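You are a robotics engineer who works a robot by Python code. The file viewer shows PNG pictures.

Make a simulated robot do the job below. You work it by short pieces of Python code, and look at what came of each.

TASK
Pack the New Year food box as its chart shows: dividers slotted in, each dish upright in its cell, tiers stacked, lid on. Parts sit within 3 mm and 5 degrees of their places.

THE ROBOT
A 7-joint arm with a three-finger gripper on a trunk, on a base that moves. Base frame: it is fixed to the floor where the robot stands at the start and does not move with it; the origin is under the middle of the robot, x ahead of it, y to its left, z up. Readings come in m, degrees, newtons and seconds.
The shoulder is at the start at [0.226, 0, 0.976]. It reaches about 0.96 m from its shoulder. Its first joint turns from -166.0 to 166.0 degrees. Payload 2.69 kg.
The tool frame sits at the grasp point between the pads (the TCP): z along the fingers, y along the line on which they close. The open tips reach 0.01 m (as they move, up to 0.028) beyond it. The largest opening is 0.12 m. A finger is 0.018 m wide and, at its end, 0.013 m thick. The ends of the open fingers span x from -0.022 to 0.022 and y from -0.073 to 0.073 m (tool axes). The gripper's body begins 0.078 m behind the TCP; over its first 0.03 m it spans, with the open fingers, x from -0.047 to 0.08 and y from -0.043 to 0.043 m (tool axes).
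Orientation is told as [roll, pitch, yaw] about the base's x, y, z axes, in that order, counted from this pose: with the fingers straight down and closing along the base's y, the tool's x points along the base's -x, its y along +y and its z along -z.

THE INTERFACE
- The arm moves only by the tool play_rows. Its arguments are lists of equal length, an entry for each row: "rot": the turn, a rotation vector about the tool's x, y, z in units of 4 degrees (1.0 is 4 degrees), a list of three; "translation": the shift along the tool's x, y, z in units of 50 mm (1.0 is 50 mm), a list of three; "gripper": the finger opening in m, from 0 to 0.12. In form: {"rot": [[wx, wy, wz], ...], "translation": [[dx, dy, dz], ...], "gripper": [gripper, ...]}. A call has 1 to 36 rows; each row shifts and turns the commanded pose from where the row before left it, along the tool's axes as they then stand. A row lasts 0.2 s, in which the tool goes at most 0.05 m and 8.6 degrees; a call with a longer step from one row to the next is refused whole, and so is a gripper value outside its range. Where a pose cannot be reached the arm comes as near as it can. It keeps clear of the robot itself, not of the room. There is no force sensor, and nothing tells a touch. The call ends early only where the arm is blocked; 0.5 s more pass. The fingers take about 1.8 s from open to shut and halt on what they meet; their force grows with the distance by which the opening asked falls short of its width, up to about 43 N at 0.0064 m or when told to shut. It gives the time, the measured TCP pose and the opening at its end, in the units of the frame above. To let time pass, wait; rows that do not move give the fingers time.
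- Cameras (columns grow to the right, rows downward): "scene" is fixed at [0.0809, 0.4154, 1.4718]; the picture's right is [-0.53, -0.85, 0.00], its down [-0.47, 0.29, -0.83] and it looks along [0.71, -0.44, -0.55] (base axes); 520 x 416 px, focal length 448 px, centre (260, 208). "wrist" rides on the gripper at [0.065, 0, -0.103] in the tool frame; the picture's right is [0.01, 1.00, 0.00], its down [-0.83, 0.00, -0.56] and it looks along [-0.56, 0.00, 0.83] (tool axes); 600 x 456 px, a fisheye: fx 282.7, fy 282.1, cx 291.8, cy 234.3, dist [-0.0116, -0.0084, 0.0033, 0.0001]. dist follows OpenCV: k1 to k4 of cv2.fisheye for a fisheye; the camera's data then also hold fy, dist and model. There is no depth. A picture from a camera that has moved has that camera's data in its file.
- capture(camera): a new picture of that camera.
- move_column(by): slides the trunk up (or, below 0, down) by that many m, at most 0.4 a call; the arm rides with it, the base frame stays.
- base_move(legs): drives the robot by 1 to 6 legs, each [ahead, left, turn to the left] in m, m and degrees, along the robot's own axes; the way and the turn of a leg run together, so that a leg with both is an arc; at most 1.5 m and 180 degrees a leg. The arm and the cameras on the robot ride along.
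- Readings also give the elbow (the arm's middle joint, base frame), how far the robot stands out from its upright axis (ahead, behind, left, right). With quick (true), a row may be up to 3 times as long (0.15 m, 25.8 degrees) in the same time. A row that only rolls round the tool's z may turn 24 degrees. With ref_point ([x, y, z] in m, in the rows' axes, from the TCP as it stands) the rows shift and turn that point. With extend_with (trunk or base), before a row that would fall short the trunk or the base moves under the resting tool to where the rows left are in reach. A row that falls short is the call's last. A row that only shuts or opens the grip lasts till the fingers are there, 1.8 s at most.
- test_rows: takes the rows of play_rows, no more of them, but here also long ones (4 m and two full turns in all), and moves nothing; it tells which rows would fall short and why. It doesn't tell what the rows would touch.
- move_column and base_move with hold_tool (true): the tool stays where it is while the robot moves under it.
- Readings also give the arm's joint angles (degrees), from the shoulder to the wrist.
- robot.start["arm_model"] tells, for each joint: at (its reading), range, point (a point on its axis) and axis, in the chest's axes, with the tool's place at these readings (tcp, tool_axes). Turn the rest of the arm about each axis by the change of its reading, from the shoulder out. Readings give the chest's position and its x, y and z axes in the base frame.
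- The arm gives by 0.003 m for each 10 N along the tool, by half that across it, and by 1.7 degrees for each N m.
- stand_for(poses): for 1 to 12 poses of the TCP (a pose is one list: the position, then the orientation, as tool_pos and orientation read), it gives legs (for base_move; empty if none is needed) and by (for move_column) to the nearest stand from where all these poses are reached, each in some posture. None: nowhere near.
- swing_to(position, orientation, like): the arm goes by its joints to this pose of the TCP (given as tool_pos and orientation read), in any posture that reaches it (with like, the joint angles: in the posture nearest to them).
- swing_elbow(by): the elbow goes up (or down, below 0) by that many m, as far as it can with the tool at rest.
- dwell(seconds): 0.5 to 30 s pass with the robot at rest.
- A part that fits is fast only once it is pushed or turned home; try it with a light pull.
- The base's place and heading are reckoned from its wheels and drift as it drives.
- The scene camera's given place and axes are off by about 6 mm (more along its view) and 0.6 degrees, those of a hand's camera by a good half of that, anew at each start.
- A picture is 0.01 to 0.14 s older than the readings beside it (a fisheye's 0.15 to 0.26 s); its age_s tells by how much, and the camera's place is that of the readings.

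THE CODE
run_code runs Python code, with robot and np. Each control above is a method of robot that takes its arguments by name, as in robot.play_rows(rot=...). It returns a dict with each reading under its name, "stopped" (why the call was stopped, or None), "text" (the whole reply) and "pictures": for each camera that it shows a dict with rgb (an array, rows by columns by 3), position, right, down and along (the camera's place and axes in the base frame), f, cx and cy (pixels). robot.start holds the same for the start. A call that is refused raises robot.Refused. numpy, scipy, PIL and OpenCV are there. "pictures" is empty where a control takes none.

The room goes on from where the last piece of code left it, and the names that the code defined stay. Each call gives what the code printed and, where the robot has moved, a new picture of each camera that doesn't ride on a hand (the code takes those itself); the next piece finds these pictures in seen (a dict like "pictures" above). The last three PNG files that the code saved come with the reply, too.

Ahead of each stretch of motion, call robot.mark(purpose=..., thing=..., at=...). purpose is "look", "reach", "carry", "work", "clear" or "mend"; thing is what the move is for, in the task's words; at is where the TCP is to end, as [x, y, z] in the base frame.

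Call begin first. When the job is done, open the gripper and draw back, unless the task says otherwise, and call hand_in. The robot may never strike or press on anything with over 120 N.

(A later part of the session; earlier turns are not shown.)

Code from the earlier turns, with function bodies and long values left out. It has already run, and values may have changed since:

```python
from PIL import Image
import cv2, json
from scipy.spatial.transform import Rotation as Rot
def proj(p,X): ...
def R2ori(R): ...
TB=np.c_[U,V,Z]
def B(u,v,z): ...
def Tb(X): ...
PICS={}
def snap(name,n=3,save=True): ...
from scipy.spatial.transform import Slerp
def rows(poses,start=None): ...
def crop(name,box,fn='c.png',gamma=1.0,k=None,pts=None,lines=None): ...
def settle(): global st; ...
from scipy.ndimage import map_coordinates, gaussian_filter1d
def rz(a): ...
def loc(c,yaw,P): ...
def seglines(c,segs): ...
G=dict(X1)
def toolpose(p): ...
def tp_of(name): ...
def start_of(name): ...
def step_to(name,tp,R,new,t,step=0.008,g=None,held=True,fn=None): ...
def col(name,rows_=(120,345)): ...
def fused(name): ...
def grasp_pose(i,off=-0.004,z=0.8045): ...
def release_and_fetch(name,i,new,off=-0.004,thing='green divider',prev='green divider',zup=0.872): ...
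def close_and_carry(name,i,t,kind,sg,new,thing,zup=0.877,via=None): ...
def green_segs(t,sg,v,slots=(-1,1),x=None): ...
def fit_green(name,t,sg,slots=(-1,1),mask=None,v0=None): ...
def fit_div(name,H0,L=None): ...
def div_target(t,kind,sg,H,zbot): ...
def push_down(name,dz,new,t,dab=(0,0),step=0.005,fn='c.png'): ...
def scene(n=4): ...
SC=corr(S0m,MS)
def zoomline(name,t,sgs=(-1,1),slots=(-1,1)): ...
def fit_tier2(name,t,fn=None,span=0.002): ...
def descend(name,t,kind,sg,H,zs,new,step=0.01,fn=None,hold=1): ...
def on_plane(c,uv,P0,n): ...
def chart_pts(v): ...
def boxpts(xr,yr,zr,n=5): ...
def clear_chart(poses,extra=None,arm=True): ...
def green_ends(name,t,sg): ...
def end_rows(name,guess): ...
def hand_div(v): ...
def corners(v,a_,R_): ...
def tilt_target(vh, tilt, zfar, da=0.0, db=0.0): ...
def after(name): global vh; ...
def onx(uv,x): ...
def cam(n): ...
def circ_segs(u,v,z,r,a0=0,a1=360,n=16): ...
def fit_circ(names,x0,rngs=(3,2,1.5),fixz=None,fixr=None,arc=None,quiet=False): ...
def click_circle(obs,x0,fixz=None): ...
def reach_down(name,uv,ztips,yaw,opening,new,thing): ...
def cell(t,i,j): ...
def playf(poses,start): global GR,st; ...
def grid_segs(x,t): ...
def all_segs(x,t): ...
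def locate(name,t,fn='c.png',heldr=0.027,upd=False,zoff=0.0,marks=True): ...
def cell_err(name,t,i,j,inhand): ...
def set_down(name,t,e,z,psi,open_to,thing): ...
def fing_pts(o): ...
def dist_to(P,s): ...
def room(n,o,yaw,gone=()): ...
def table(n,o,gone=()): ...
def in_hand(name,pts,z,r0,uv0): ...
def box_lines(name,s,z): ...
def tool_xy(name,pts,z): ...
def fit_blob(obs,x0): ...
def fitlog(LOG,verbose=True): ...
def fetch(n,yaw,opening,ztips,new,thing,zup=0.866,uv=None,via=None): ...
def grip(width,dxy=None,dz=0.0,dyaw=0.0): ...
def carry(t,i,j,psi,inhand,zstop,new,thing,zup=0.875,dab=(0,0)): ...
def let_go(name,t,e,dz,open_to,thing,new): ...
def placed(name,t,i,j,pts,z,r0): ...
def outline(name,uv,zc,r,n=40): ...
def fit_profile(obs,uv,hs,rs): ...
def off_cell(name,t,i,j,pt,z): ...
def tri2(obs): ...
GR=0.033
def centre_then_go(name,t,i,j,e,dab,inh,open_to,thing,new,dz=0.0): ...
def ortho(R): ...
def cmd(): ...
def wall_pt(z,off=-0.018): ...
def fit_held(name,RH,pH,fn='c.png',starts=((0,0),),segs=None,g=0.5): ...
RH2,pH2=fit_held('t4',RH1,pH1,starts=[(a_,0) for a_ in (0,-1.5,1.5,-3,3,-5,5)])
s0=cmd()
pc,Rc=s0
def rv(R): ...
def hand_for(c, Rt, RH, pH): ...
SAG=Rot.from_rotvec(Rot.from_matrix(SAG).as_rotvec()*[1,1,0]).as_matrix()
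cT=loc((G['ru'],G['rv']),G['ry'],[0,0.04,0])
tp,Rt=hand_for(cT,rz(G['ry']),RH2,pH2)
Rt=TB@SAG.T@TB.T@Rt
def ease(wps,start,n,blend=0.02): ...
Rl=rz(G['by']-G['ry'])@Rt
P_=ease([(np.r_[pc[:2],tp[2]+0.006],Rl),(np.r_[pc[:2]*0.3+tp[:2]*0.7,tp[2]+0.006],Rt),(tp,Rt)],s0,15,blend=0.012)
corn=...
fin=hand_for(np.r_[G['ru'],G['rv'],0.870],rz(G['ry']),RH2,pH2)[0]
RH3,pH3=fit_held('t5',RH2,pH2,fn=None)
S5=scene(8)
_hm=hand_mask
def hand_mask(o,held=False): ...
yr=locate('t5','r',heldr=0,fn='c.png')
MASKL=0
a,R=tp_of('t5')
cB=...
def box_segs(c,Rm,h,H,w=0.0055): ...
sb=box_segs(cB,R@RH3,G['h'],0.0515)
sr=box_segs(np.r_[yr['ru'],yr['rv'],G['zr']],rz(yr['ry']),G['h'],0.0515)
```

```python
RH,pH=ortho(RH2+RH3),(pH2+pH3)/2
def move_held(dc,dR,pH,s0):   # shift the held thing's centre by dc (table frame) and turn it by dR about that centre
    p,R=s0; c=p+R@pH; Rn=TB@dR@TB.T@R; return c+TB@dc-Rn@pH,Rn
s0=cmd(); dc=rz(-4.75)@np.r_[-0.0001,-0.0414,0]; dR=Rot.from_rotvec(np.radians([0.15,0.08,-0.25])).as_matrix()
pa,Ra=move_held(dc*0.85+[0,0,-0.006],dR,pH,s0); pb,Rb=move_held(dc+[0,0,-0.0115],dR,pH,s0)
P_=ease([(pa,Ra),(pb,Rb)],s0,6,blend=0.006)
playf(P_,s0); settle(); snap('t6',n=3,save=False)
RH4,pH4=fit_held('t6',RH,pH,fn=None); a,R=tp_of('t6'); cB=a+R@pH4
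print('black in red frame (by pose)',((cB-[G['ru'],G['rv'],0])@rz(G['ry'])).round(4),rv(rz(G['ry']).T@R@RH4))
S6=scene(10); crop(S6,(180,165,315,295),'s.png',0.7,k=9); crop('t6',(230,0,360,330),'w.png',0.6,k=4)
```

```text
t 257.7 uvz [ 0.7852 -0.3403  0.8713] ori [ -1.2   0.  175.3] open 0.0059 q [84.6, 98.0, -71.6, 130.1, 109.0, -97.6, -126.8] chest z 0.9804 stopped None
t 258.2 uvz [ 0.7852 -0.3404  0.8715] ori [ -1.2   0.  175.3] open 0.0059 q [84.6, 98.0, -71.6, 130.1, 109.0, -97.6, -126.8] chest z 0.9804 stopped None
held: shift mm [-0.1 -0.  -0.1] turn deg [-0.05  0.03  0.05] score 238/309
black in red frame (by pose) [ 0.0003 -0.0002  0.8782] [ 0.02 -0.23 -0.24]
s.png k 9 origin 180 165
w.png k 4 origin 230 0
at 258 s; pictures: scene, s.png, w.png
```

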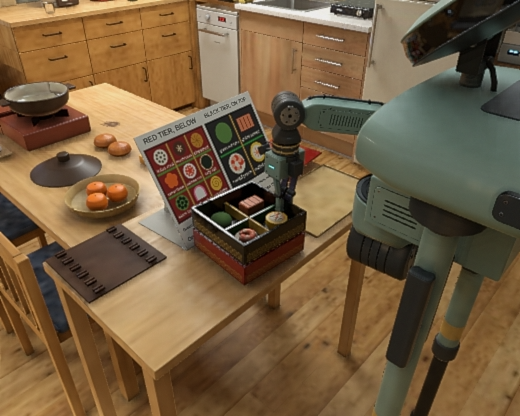

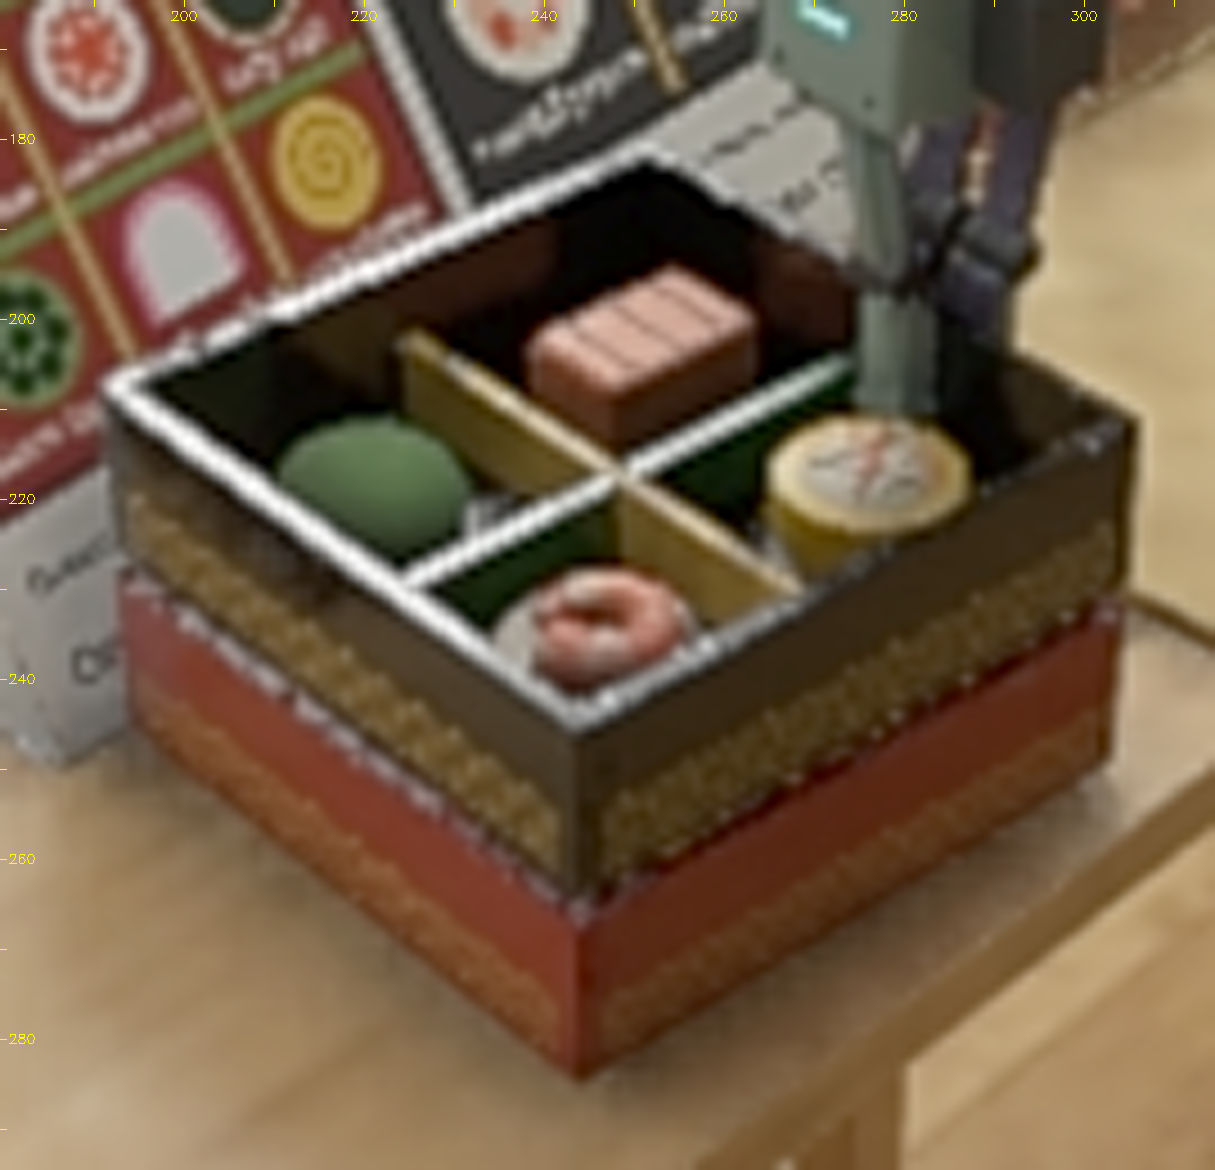

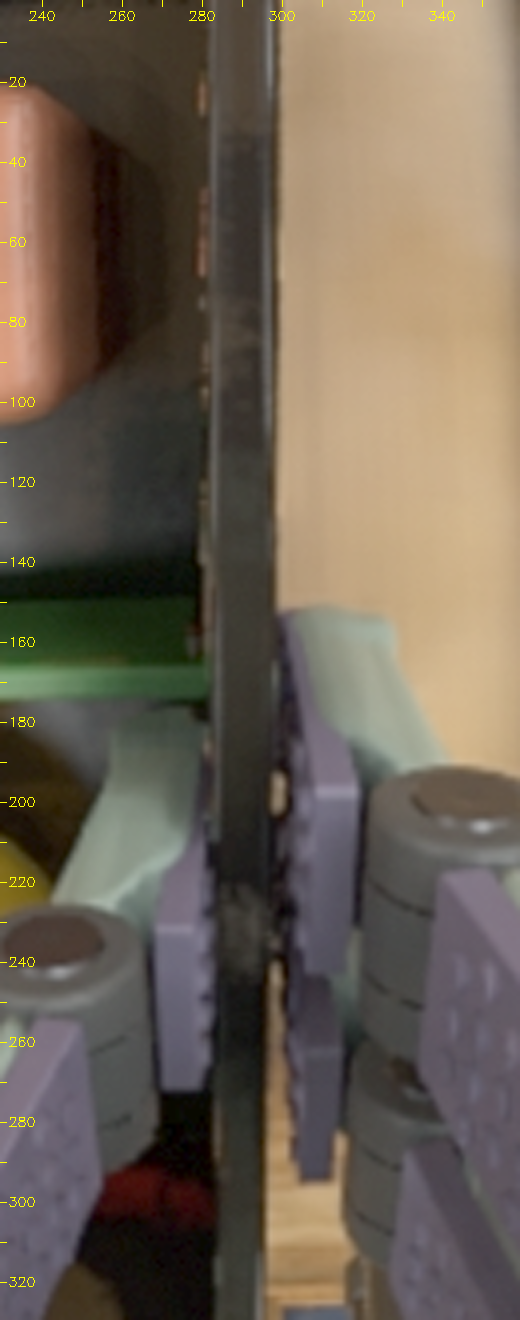

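```python
s0=cmd(); p,R=s0; Rn=rz(0.12)@R; pn=p+R@pH-Rn@pH
playf([(pn-[0,0,z],Rn,GR) for z in (0.002,0.0045,0.007,0.009,0.0103)],s0); settle(); snap('t7',n=3,save=False)
RH5,pH5=fit_held('t7',RH,pH,fn=None,starts=[(0,0),(1,0)]); a,R=tp_of('t7'); cB=a+R@pH5
print('black in red frame (by pose)',((cB-[G['ru'],G['rv'],0])@rz(G['ry'])).round(4),rv(rz(G['ry']).T@R@RH5),'aim',Tb(cmd()[0]))
S7=scene(10); crop(S7,(180,165,315,295),'s.png',0.7,k=9)
```

```text
t 259.3 uvz [ 0.7841 -0.3416  0.8656] ori [ -1.4   1.  175.5] open 0.0059 q [85.1, 97.2, -72.1, 131.0, 107.4, -96.8, -126.7] chest z 0.9804 stopped None
t 259.8 uvz [ 0.7842 -0.3417  0.8656] ori [ -1.4   1.  175.5] open 0.0059 q [85.1, 97.1, -72.1, 131.0, 107.4, -96.8, -126.8] chest z 0.9803 stopped None
held: shift mm [-0.2  0.1  0. ] turn deg [0.05 0.13 0.07] score 239/310
black in red frame (by pose) [-0.     -0.0001  0.8738] [ 0.38 -1.27 -0.14] aim [ 0.7846 -0.3409  0.862 ]
s.png k 9 origin 180 165
at 260 s; pictures: scene, s.png
```

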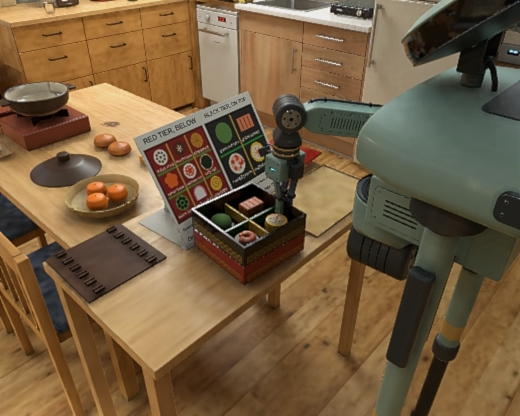

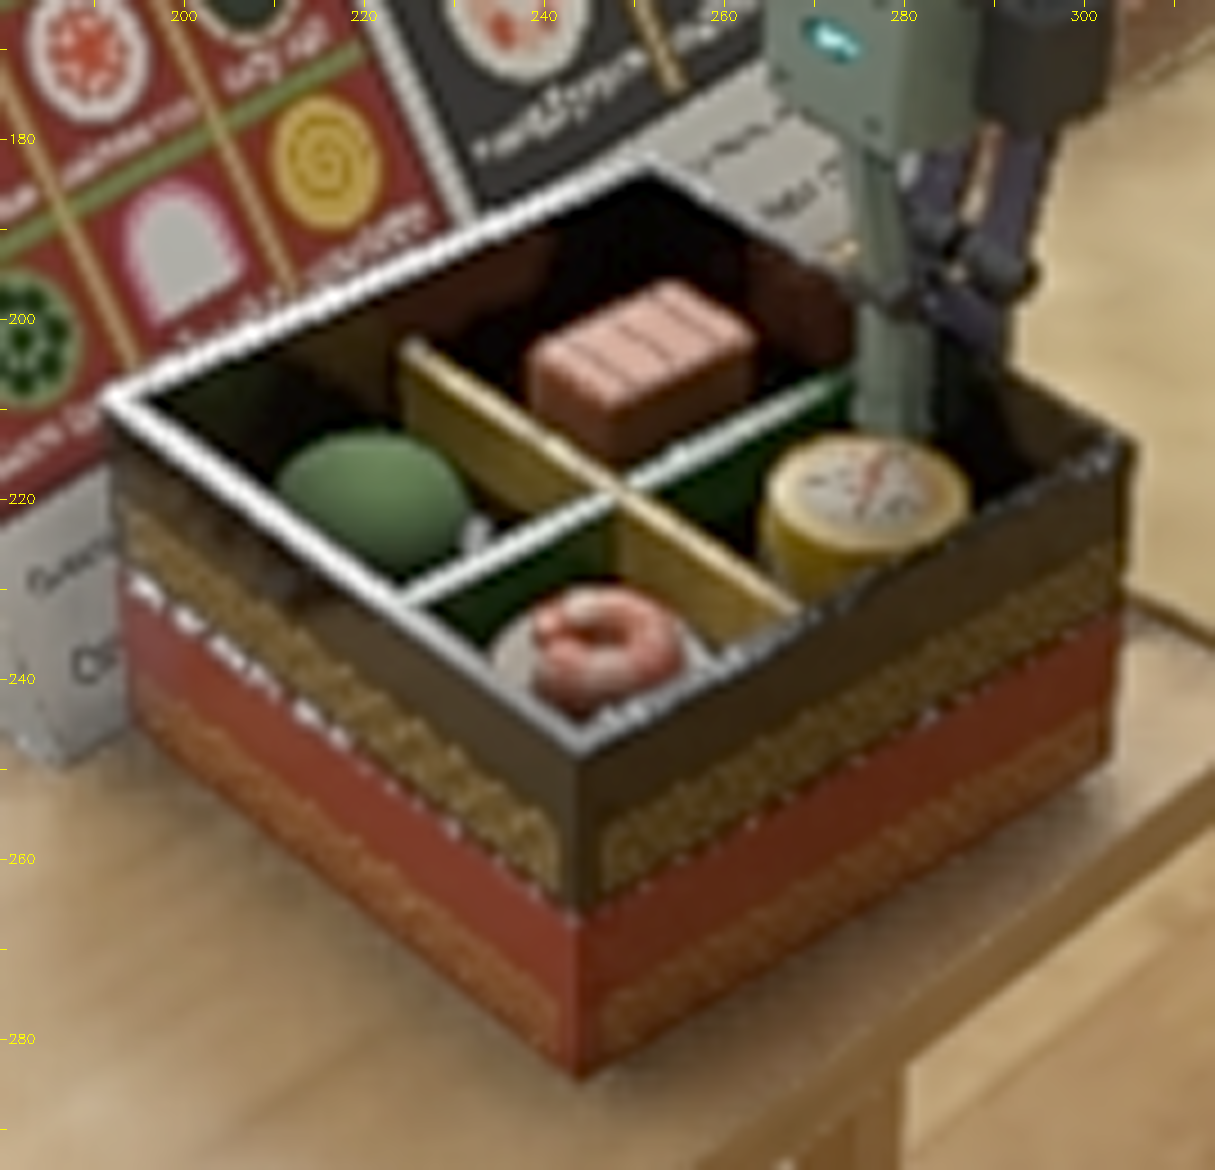

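```python
s0=cmd(); U_=rz(G['ry'])@[1,0,0]; V_=rz(G['ry'])@[0,1,0]
dR=Rot.from_rotvec(V_*np.radians(-1.1)).as_matrix(); I3=np.eye(3)
p1,R1=move_held(np.r_[0,0,0.0058],dR,pH,s0); p2,R2=move_held(-0.0021*U_+[0,0,0.0058],dR,pH,s0)
p3,R3=move_held(-0.0021*U_+[0,0,0.003],Rot.from_rotvec(V_*np.radians(-0.3)).as_matrix(),pH,s0); p4,R4=move_held(-0.0019*U_+[0,0,0.0],I3,pH,s0)
robot.mark(purpose='mend',thing='black tier',at=p4.tolist())
playf([(p1,R1,GR),(p1,R1,GR),(p2,R2,GR),(p2,R2,GR),(p3,R3,GR),(p4,R4,GR)],s0); settle(); snap('t8',n=3,save=False)
RH5,pH5=fit_held('t8',RH,pH,fn=None,starts=[(0,0),(1,0)]); a,R=tp_of('t8'); cB=a+R@pH5
print('black in red frame (by pose)',((cB-[G['ru'],G['rv'],0])@rz(G['ry'])).round(4),rv(rz(G['ry']).T@R@RH5),'aim',Tb(cmd()[0]))
S8=scene(10); crop(S8,(180,165,315,295),'s.png',0.7,k=9)
```

```text
t 261.2 uvz [ 0.7836 -0.3413  0.8641] ori [ -1.4   0.  175.4] open 0.0059 q [84.8, 96.9, -72.3, 130.6, 107.8, -97.5, -126.7] chest z 0.9803 stopped None
t 261.7 uvz [ 0.7835 -0.3413  0.8641] ori [ -1.4   0.  175.3] open 0.0059 q [84.8, 96.9, -72.3, 130.6, 107.8, -97.5, -126.7] chest z 0.9802 stopped None
held: shift mm [-0.1 -0.  -0. ] turn deg [-0.03  0.05  0.06] score 242/310
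black in red frame (by pose) [-0.0021 -0.0025  0.8732] [ 0.25 -0.11 -0.36] aim [ 0.7827 -0.3408  0.8621]
s.png k 9 origin 180 165
at 262 s; pictures: scene, s.png
```

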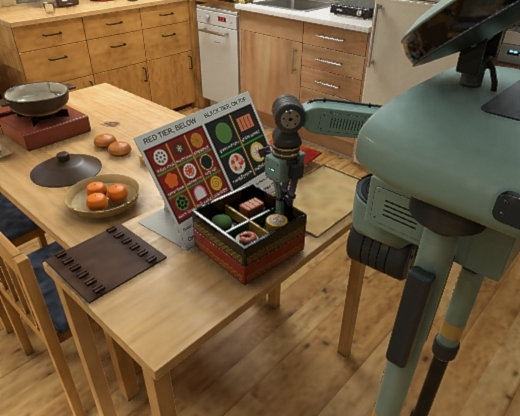

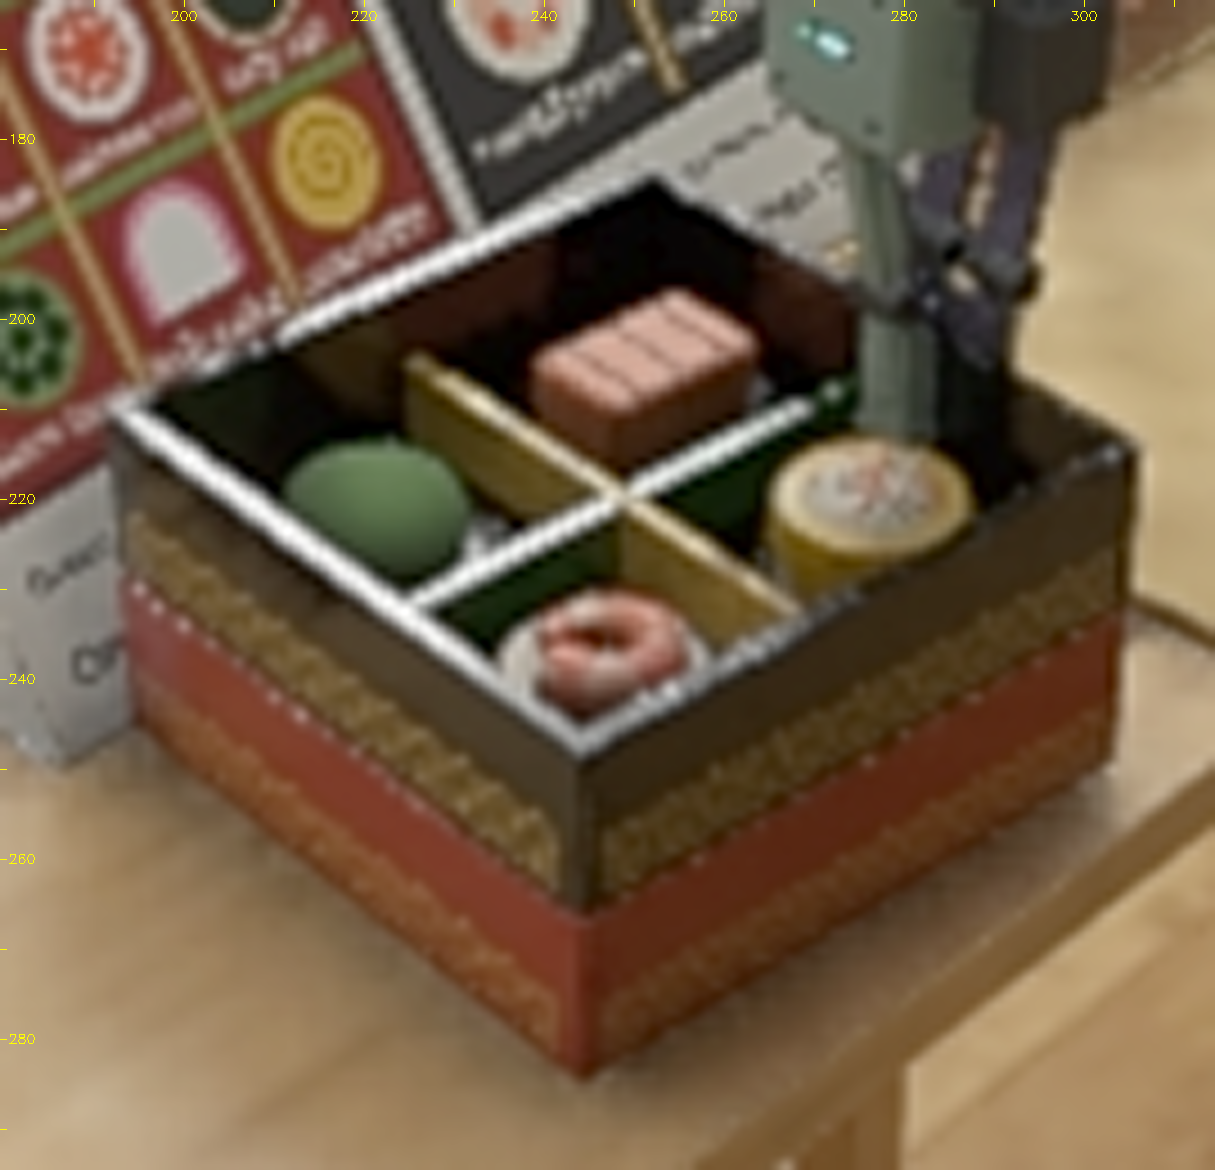

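```python
def side_view(S,cx,yaw,face,z0=0.755,z1=0.895,res=0.00025,g=0.6,h=None):
    h=h or G['h']; t=np.arange(-h-0.012,h+0.012,res); zs=np.arange(z1,z0,-res); T_,Z=np.meshgrid(t,zs)
    L=np.c_[np.full(T_.size,-h),-T_.ravel(),Z.ravel()] if face=='near' else np.c_[-T_.ravel(),np.full(T_.size,h),Z.ravel()]
    X=L@rz(yaw).T+[cx[0],cx[1],0]; uv=proj(SC,X@TB.T).astype(np.float32)
    im=cv2.remap((255*(S['rgb']/255.)**g).astype(np.uint8),uv[:,0].reshape(Z.shape),uv[:,1].reshape(Z.shape),cv2.INTER_CUBIC)
    mid=im[:,(abs(t)<h-0.012)].mean(1)
    im=im.copy()
    for z in np.arange(0.76,z1,0.01):
        r_=int(round((z1-z)/res)); cv2.line(im,(0,r_),(20,r_),(0,255,255),1); cv2.putText(im,'%.2f'%z,(22,r_+4),0,0.4,(0,255,255),1)
    return im,zs,mid
c0=(G['ru']-0.0005,G['rv']-0.0005)
ims=[]
for S in (S7,S8):
    A_=[side_view(S,c0,G['ry'],f_) for f_ in ('left','near')]; ims.append(np.hstack([x[0] for x in A_]))
    for im,zs,mid in A_:
        g_=np.linalg.norm(gaussian_filter1d(mid,3,axis=0,order=1),axis=1); pk=np.where((g_[1:-1]>g_[:-2])&(g_[1:-1]>=g_[2:])&(g_[1:-1]>0.8))[0]+1
        print([(round(zs[i],4),round(g_[i],1)) for i in pk])
Image.fromarray(np.vstack(ims)).save('s.png')
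```

```text
[(np.float64(0.8903), np.float64(1.7)), (np.float64(0.8833), np.float64(10.4)), (np.float64(0.873), np.float64(11.9)), (np.float64(0.866), np.float64(1.7)), (np.float64(0.846), np.float64(2.6)), (np.float64(0.8225), np.float64(2.9)), (np.float64(0.8155), np.float64(3.0)), (np.float64(0.789), np.float64(1.5)), (np.float64(0.7703), np.float64(1.2)), (np.float64(0.7643), np.float64(2.4))]
[(np.float64(0.8878), np.float64(1.4)), (np.float64(0.8818), np.float64(1.5)), (np.float64(0.873), np.float64(3.4)), (np.float64(0.8468), np.float64(2.1)), (np.float64(0.827), np.float64(1.9)), (np.float64(0.8225), np.float64(1.4)), (np.float64(0.7923), np.float64(1.3)), (np.float64(0.773), np.float64(1.3)), (np.float64(0.768), np.float64(2.0))]
[(np.float64(0.889), np.float64(1.7)), (np.float64(0.8823), np.float64(11.7)), (np.float64(0.872), np.float64(12.4)), (np.float64(0.8648), np.float64(1.8)), (np.float64(0.845), np.float64(2.7)), (np.float64(0.8255), np.float64(2.1)), (np.float64(0.8205), np.float64(2.9)), (np.float64(0.815), np.float64(1.7)), (np.float64(0.79), np.float64(1.4)), (np.float64(0.7713), np.float64(1.2)), (np.float64(0.7655), np.float64(2.4))]
[(np.float64(0.8918), np.float64(1.2)), (np.float64(0.8873), np.float64(1.3)), (np.float64(0.8813), np.float64(1.9)), (np.float64(0.8728), np.float64(3.5)), (np.float64(0.8458), np.float64(1.9)), (np.float64(0.8258), np.float64(1.9)), (np.float64(0.8218), np.float64(1.9)), (np.float64(0.7923), np.float64(1.2)), (np.float64(0.7728), np.float64(1.3)), (np.float64(0.7678), np.float64(2.0))]
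at 262 s; pictures: s.png
```

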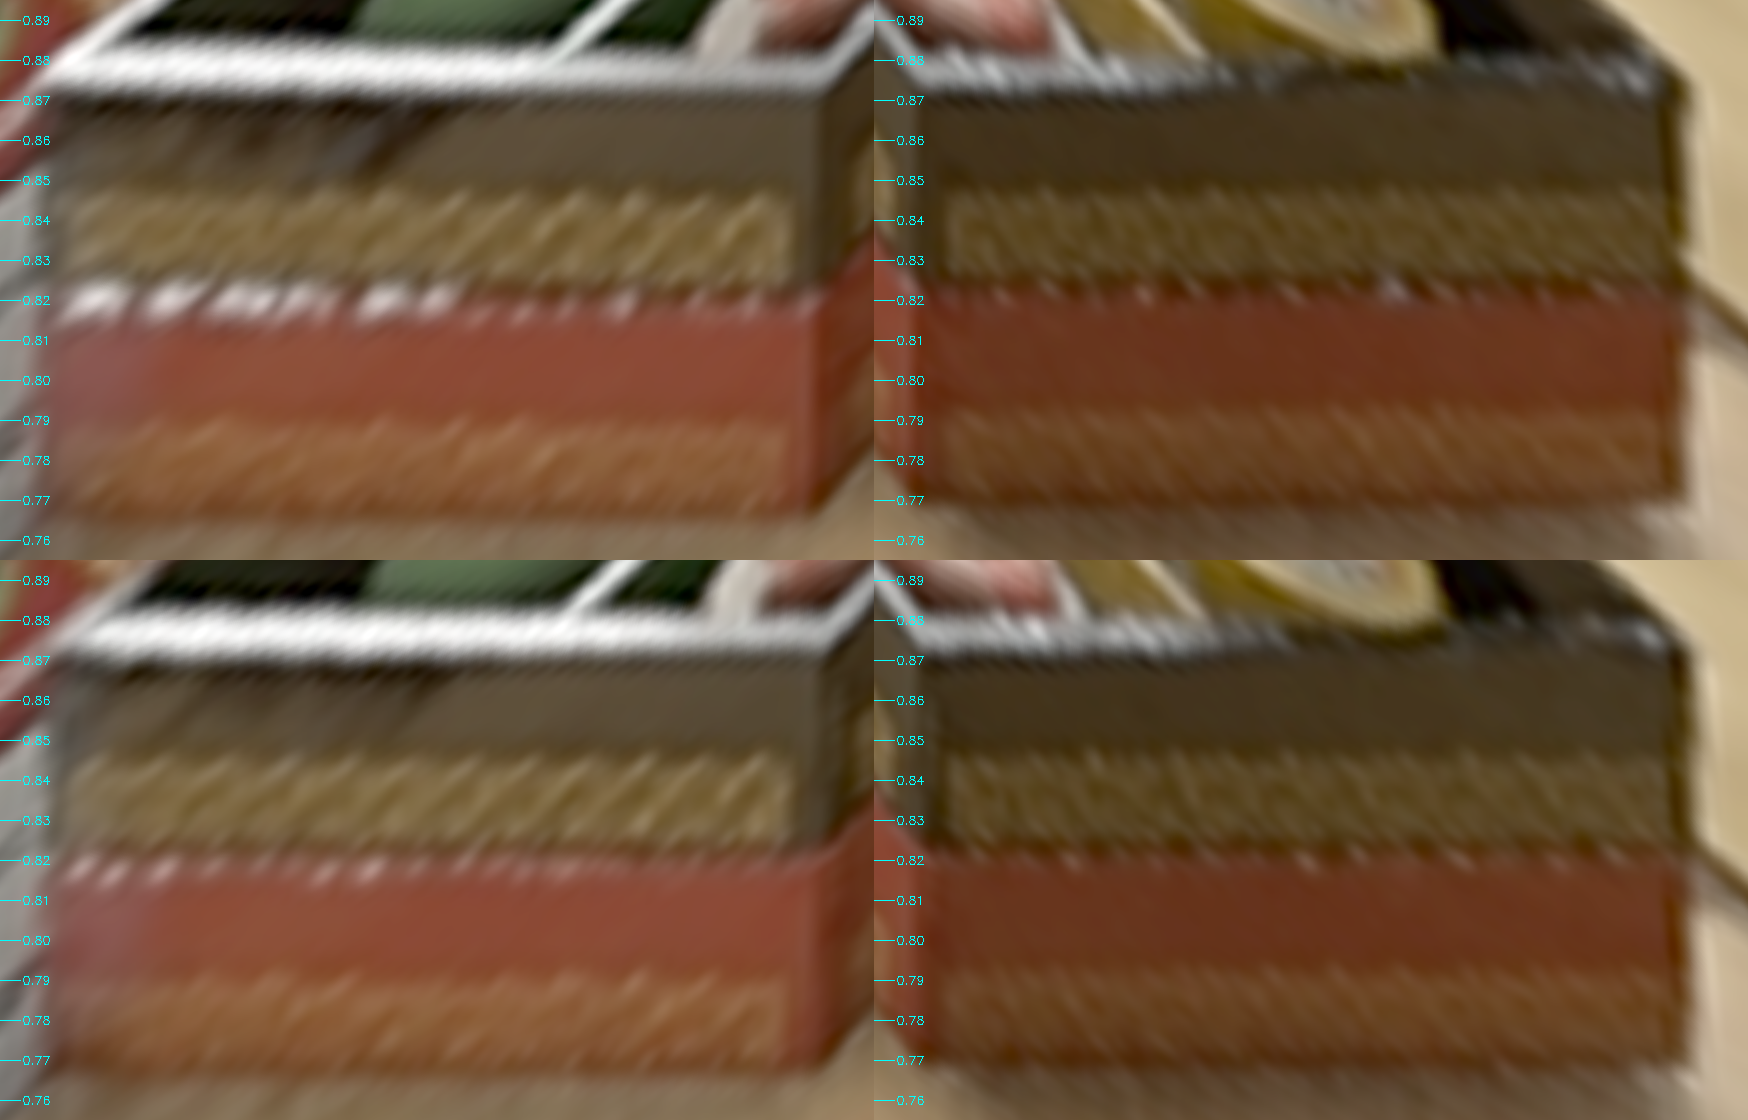

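```python
s0=cmd(); p,R=s0
robot.mark(purpose='clear',thing='black tier',at=(p+[0,0,0.06]).tolist())
playf([(p,R,0.017),(p,R,0.017)],s0); settle(); snap('t9',n=3,save=False)
RH6,pH6=fit_held('t9',RH,pH,starts=[(0,0),(-1,0),(1,0)]); a,R=tp_of('t9'); cB=a+R@pH6
print('black in red frame (by pose)',((cB-[G['ru'],G['rv'],0])@rz(G['ry'])).round(4),rv(rz(G['ry']).T@R@RH6),'aim',Tb(cmd()[0]))
S9=scene(12)
A_=[side_view(S9,c0,G['ry'],f_) for f_ in ('left','near')]
for im,zs,mid in A_:
    g_=np.linalg.norm(gaussian_filter1d(mid,3,axis=0,order=1),axis=1); pk=np.where((g_[1:-1]>g_[:-2])&(g_[1:-1]>=g_[2:])&(g_[1:-1]>0.8))[0]+1
    print([(float(round(zs[i],4)),float(round(g_[i],1))) for i in pk])
Image.fromarray(np.hstack([x[0] for x in A_])).save('s.png')
```

```text
t 262.5 uvz [ 0.7834 -0.34    0.8607] ori [ -1.4   0.  175.4] open 0.0167 q [84.8, 96.7, -72.7, 131.0, 107.4, -97.3, -126.5] chest z 0.9802 stopped None
t 263.0 uvz [ 0.7835 -0.3402  0.8607] ori [ -1.5   0.1 175.3] open 0.0167 q [84.8, 96.7, -72.7, 130.9, 107.4, -97.3, -126.5] chest z 0.9802 stopped None
held: shift mm [ 0.8  0.7 -3.1] turn deg [-0.03  0.07  0.02] score 268/356
c.png k 3 origin 0 0
black in red frame (by pose) [-0.0013 -0.0018  0.8733] [ 0.28 -0.3  -0.2 ] aim [ 0.7828 -0.3407  0.862 ]
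[(0.889, 1.5), (0.882, 11.5), (0.8718, 12.5), (0.8648, 1.9), (0.845, 2.7), (0.8255, 2.0), (0.8205, 2.8), (0.815, 1.6), (0.7903, 1.4), (0.7713, 1.2), (0.7655, 2.4)]
[(0.892, 1.3), (0.8873, 1.3), (0.8813, 2.0), (0.8728, 3.3), (0.8458, 2.0), (0.8258, 1.9), (0.8215, 1.8), (0.792, 1.3), (0.7728, 1.4), (0.7678, 2.0)]
at 263 s; pictures: scene, c.png, s.png
```

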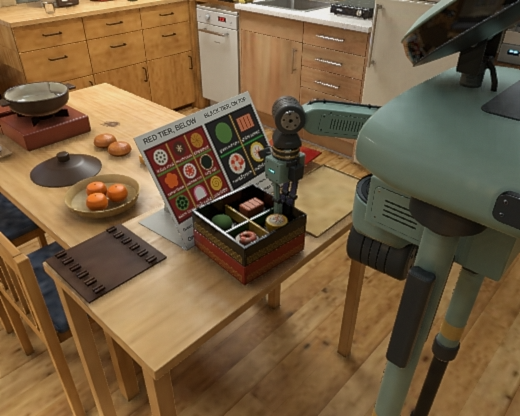

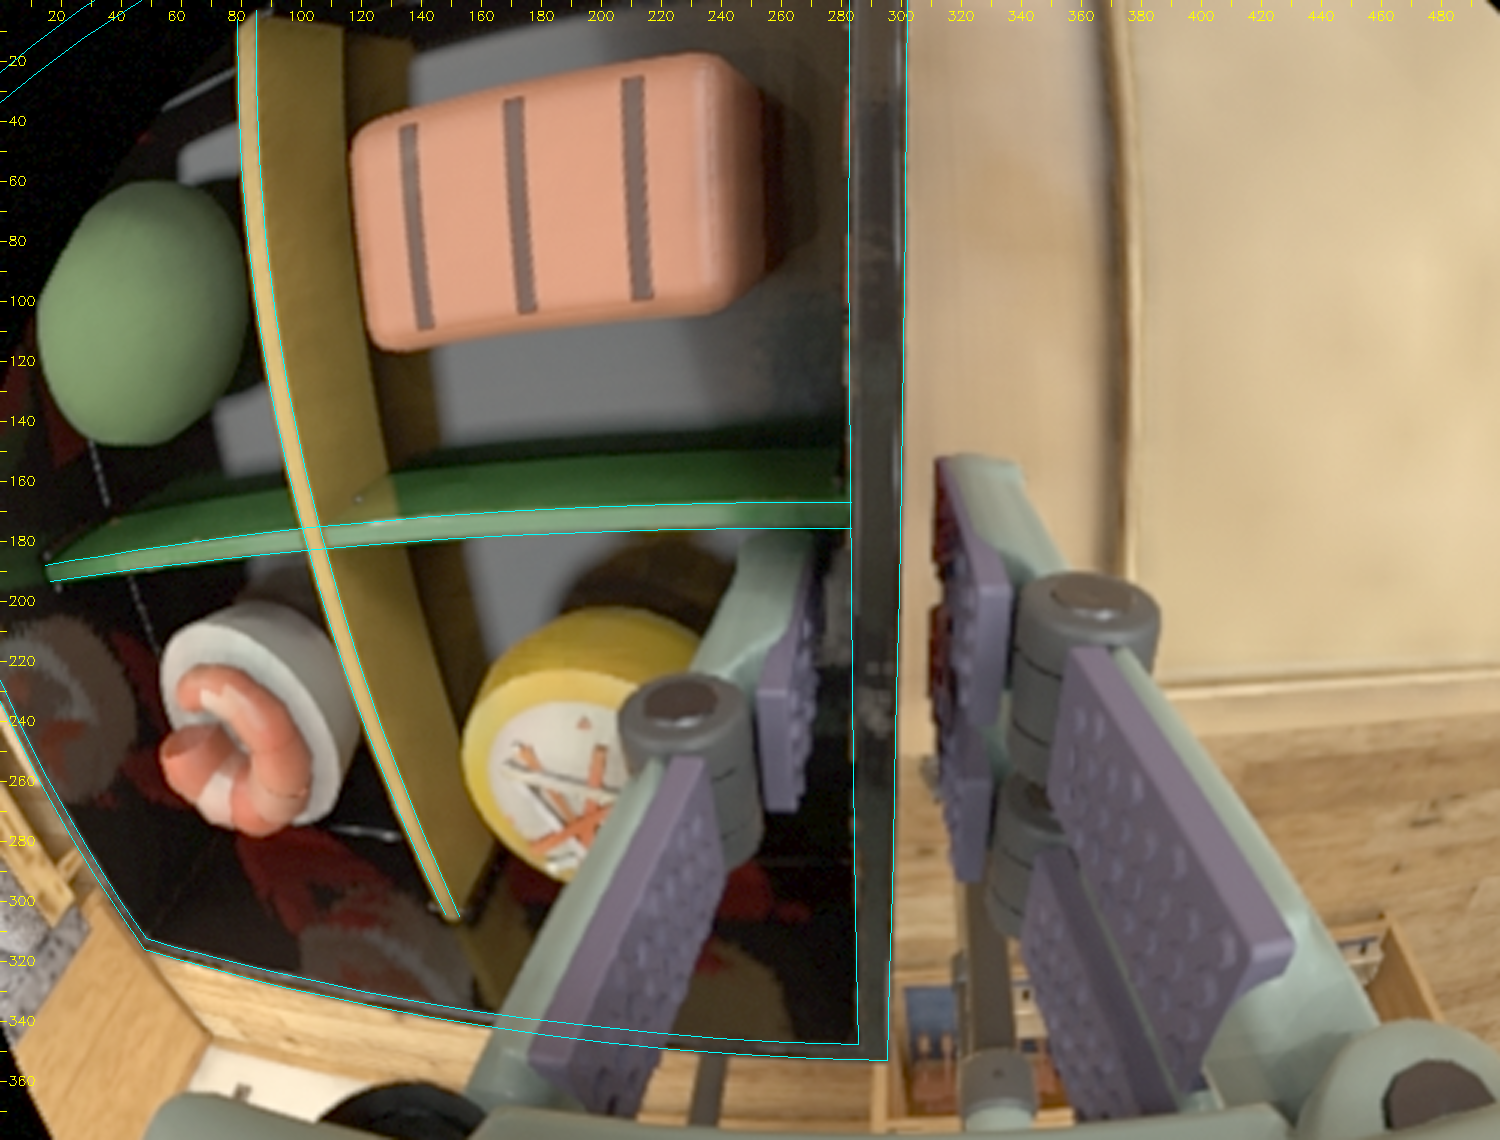

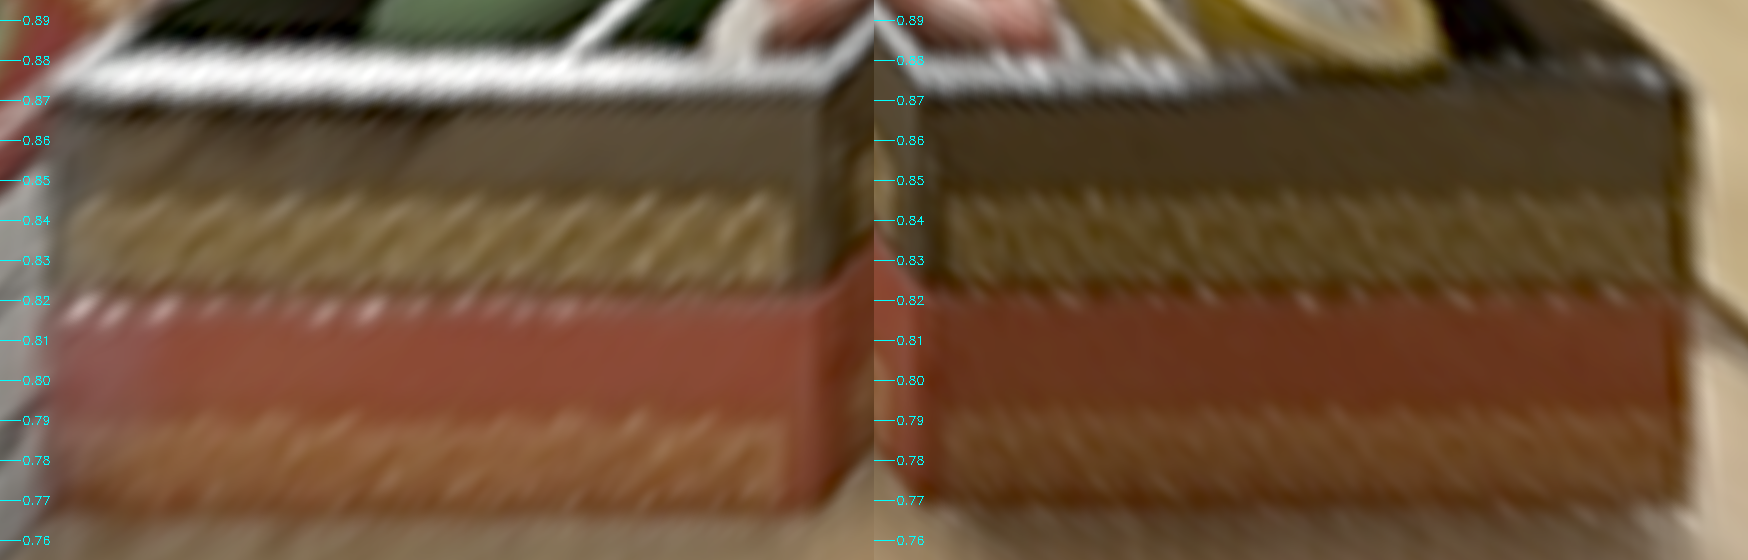

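```python
G['bu'],G['bv'],G['by']=cB[0],cB[1],G['ry']-0.15; ZTOP=0.8730
LC=np.array([1.045,-0.64,0.79])
for n,p in PICS.items():
    c=cam(n); o=Tb(c['position']); d=(LC-o); ang=np.degrees(np.arccos(d@Tb(c['along'])/np.linalg.norm(d))); uv=proj(c,np.array([B(*LC)]))[0]
    if ang<60 and uv[1]<372 and uv[1]>0: print(n,o.round(3),'ang %.0f'%ang,uv.round(0),'dist %.2f'%np.linalg.norm(d))
crop(S9,(240,110,360,200),'s.png',0.8,k=10)
crop('lo1',(60,180,560,400),'c.png',0.55,k=3); crop('om1',(100,200,520,400),'w.png',0.55,k=3)
```

```text
a1 [ 0.602 -0.477  1.112] ang 26 [207. 330.] dist 0.57
a2 [ 0.734 -0.255  1.006] ang 49 [ 67. 316.] dist 0.54
d2 [ 0.746 -0.273  0.958] ang 50 [ 77. 347.] dist 0.50
d3 [ 0.746 -0.273  0.933] ang 52 [ 74. 362.] dist 0.49
d4 [ 0.744 -0.273  0.919] ang 54 [ 69. 369.] dist 0.49
e2 [ 0.75  -0.21   0.959] ang 53 [ 56. 341.] dist 0.55
e3 [ 0.752 -0.209  0.935] ang 56 [ 47. 350.] dist 0.54
e4 [ 0.751 -0.211  0.907] ang 58 [ 43. 365.] dist 0.53
j1 [ 0.837 -0.75   0.928] ang 51 [ 44. 245.] dist 0.27
j2 [ 0.839 -0.751  0.892] ang 56 [ 23. 272.] dist 0.26
k1 [ 0.837 -0.444  0.908] ang 51 [ 54. 313.] dist 0.31
k2 [ 0.748 -0.242  0.922] ang 55 [ 57. 362.] dist 0.51
k3 [ 0.751 -0.243  0.922] ang 55 [ 56. 361.] dist 0.51
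mu3 [ 0.814 -0.246  0.922] ang 57 [ 33. 334.] dist 0.48
mu4 [ 0.815 -0.249  0.921] ang 57 [ 34. 334.] dist 0.47
ch1 [ 0.801 -0.572  0.904] ang 42 [119. 348.] dist 0.28
ch2 [ 0.801 -0.572  0.904] ang 42 [119. 347.] dist 0.28
om1 [ 0.85  -0.669  0.909] ang 25 [319. 355.] dist 0.23
om2 [ 0.85  -0.669  0.909] ang 25 [319. 355.] dist 0.23
lo1 [ 0.852 -0.609  0.907] ang 30 [192. 343.] dist 0.23
lo2 [ 0.852 -0.609  0.907] ang 30 [192. 343.] dist 0.23
s.png k 10 origin 240 110
c.png k 3 origin 60 180
w.png k 3 origin 100 200
at 263 s; pictures: s.png, c.png, w.png
```

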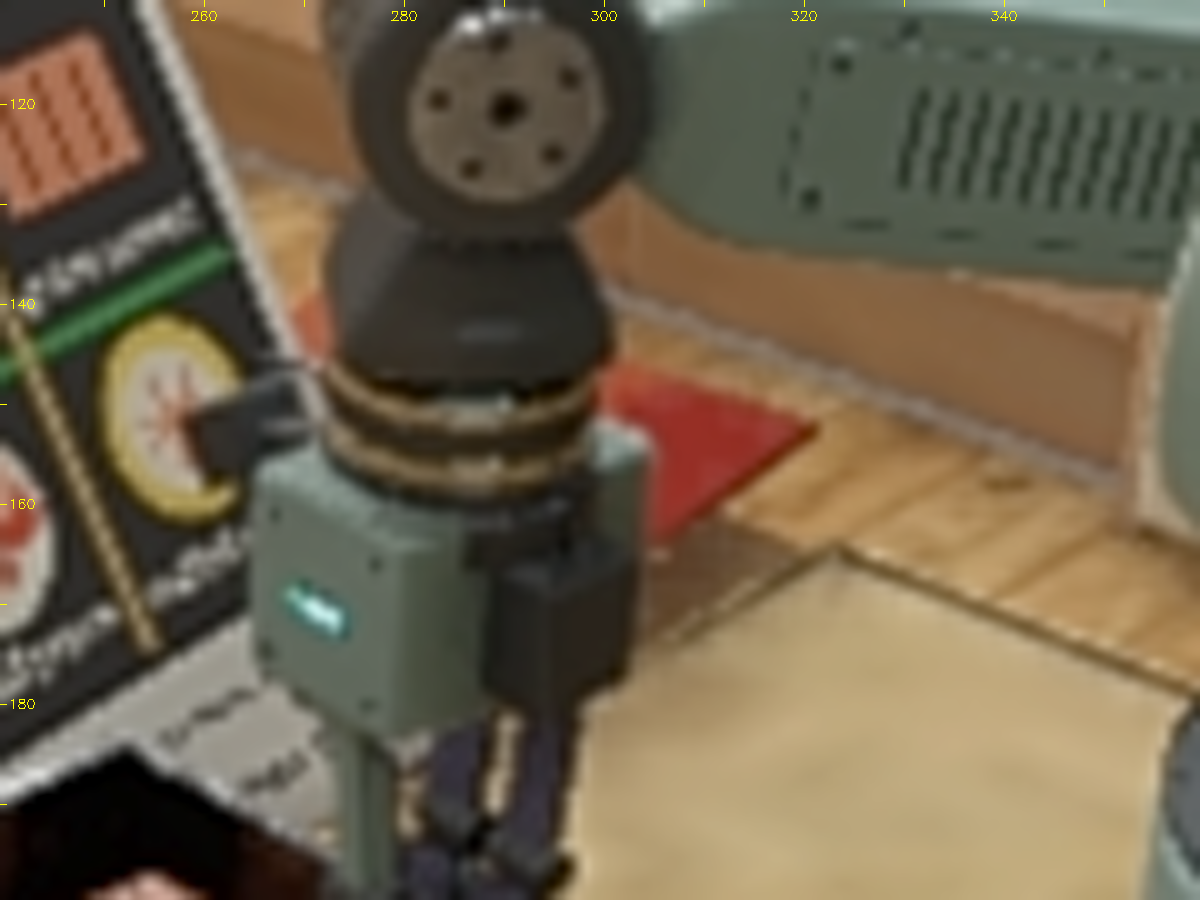

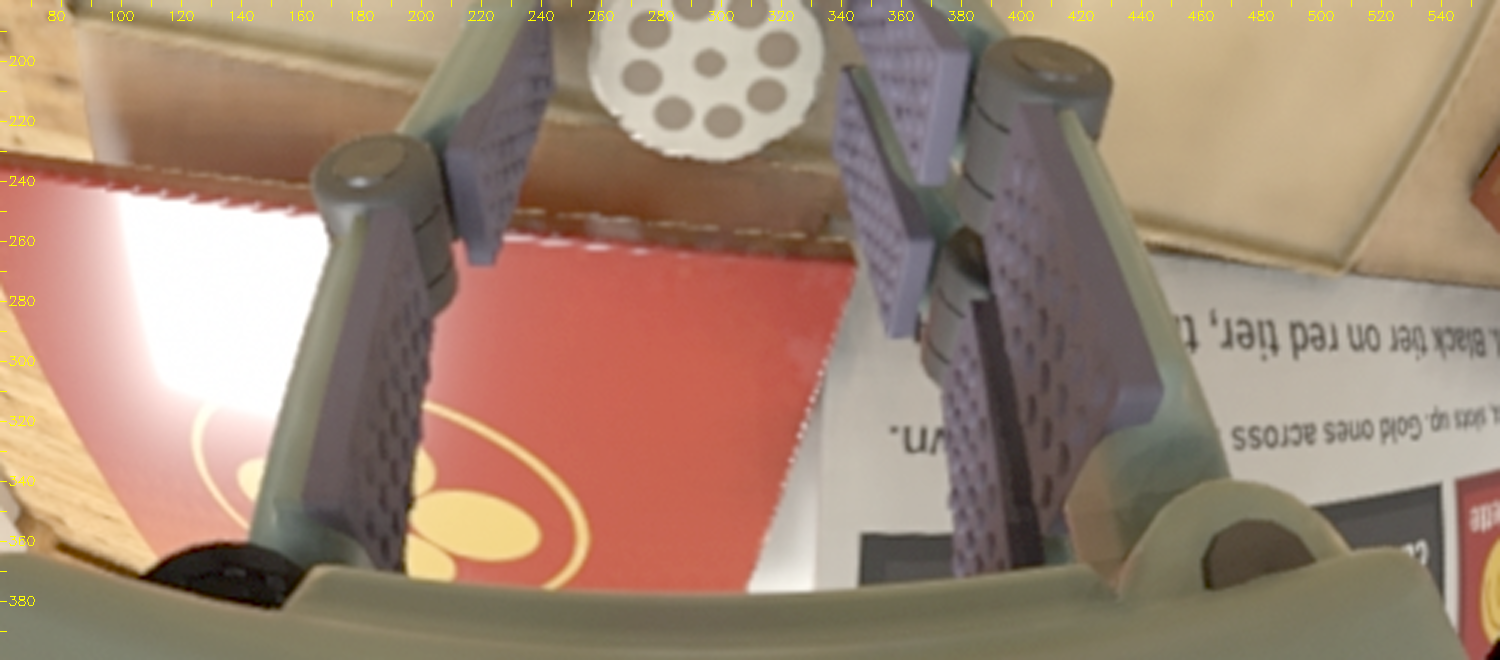

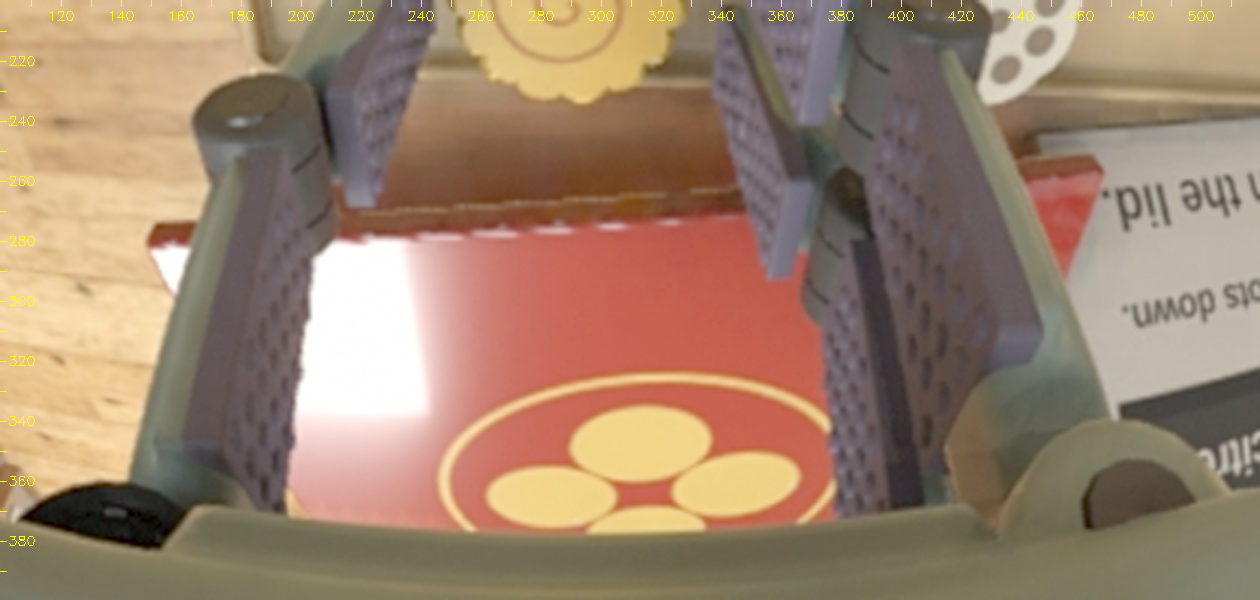

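```python
crop('a1',(130,270,290,380),'s.png',0.6,k=9)
crop('j2',(0,150,200,380),'c.png',0.6,k=5); crop('ch1',(0,200,260,390),'w.png',0.6,k=5)
```

```text
s.png k 9 origin 130 270
c.png k 5 origin 0 150
w.png k 5 origin 0 200
at 263 s; pictures: s.png, c.png, w.png
```

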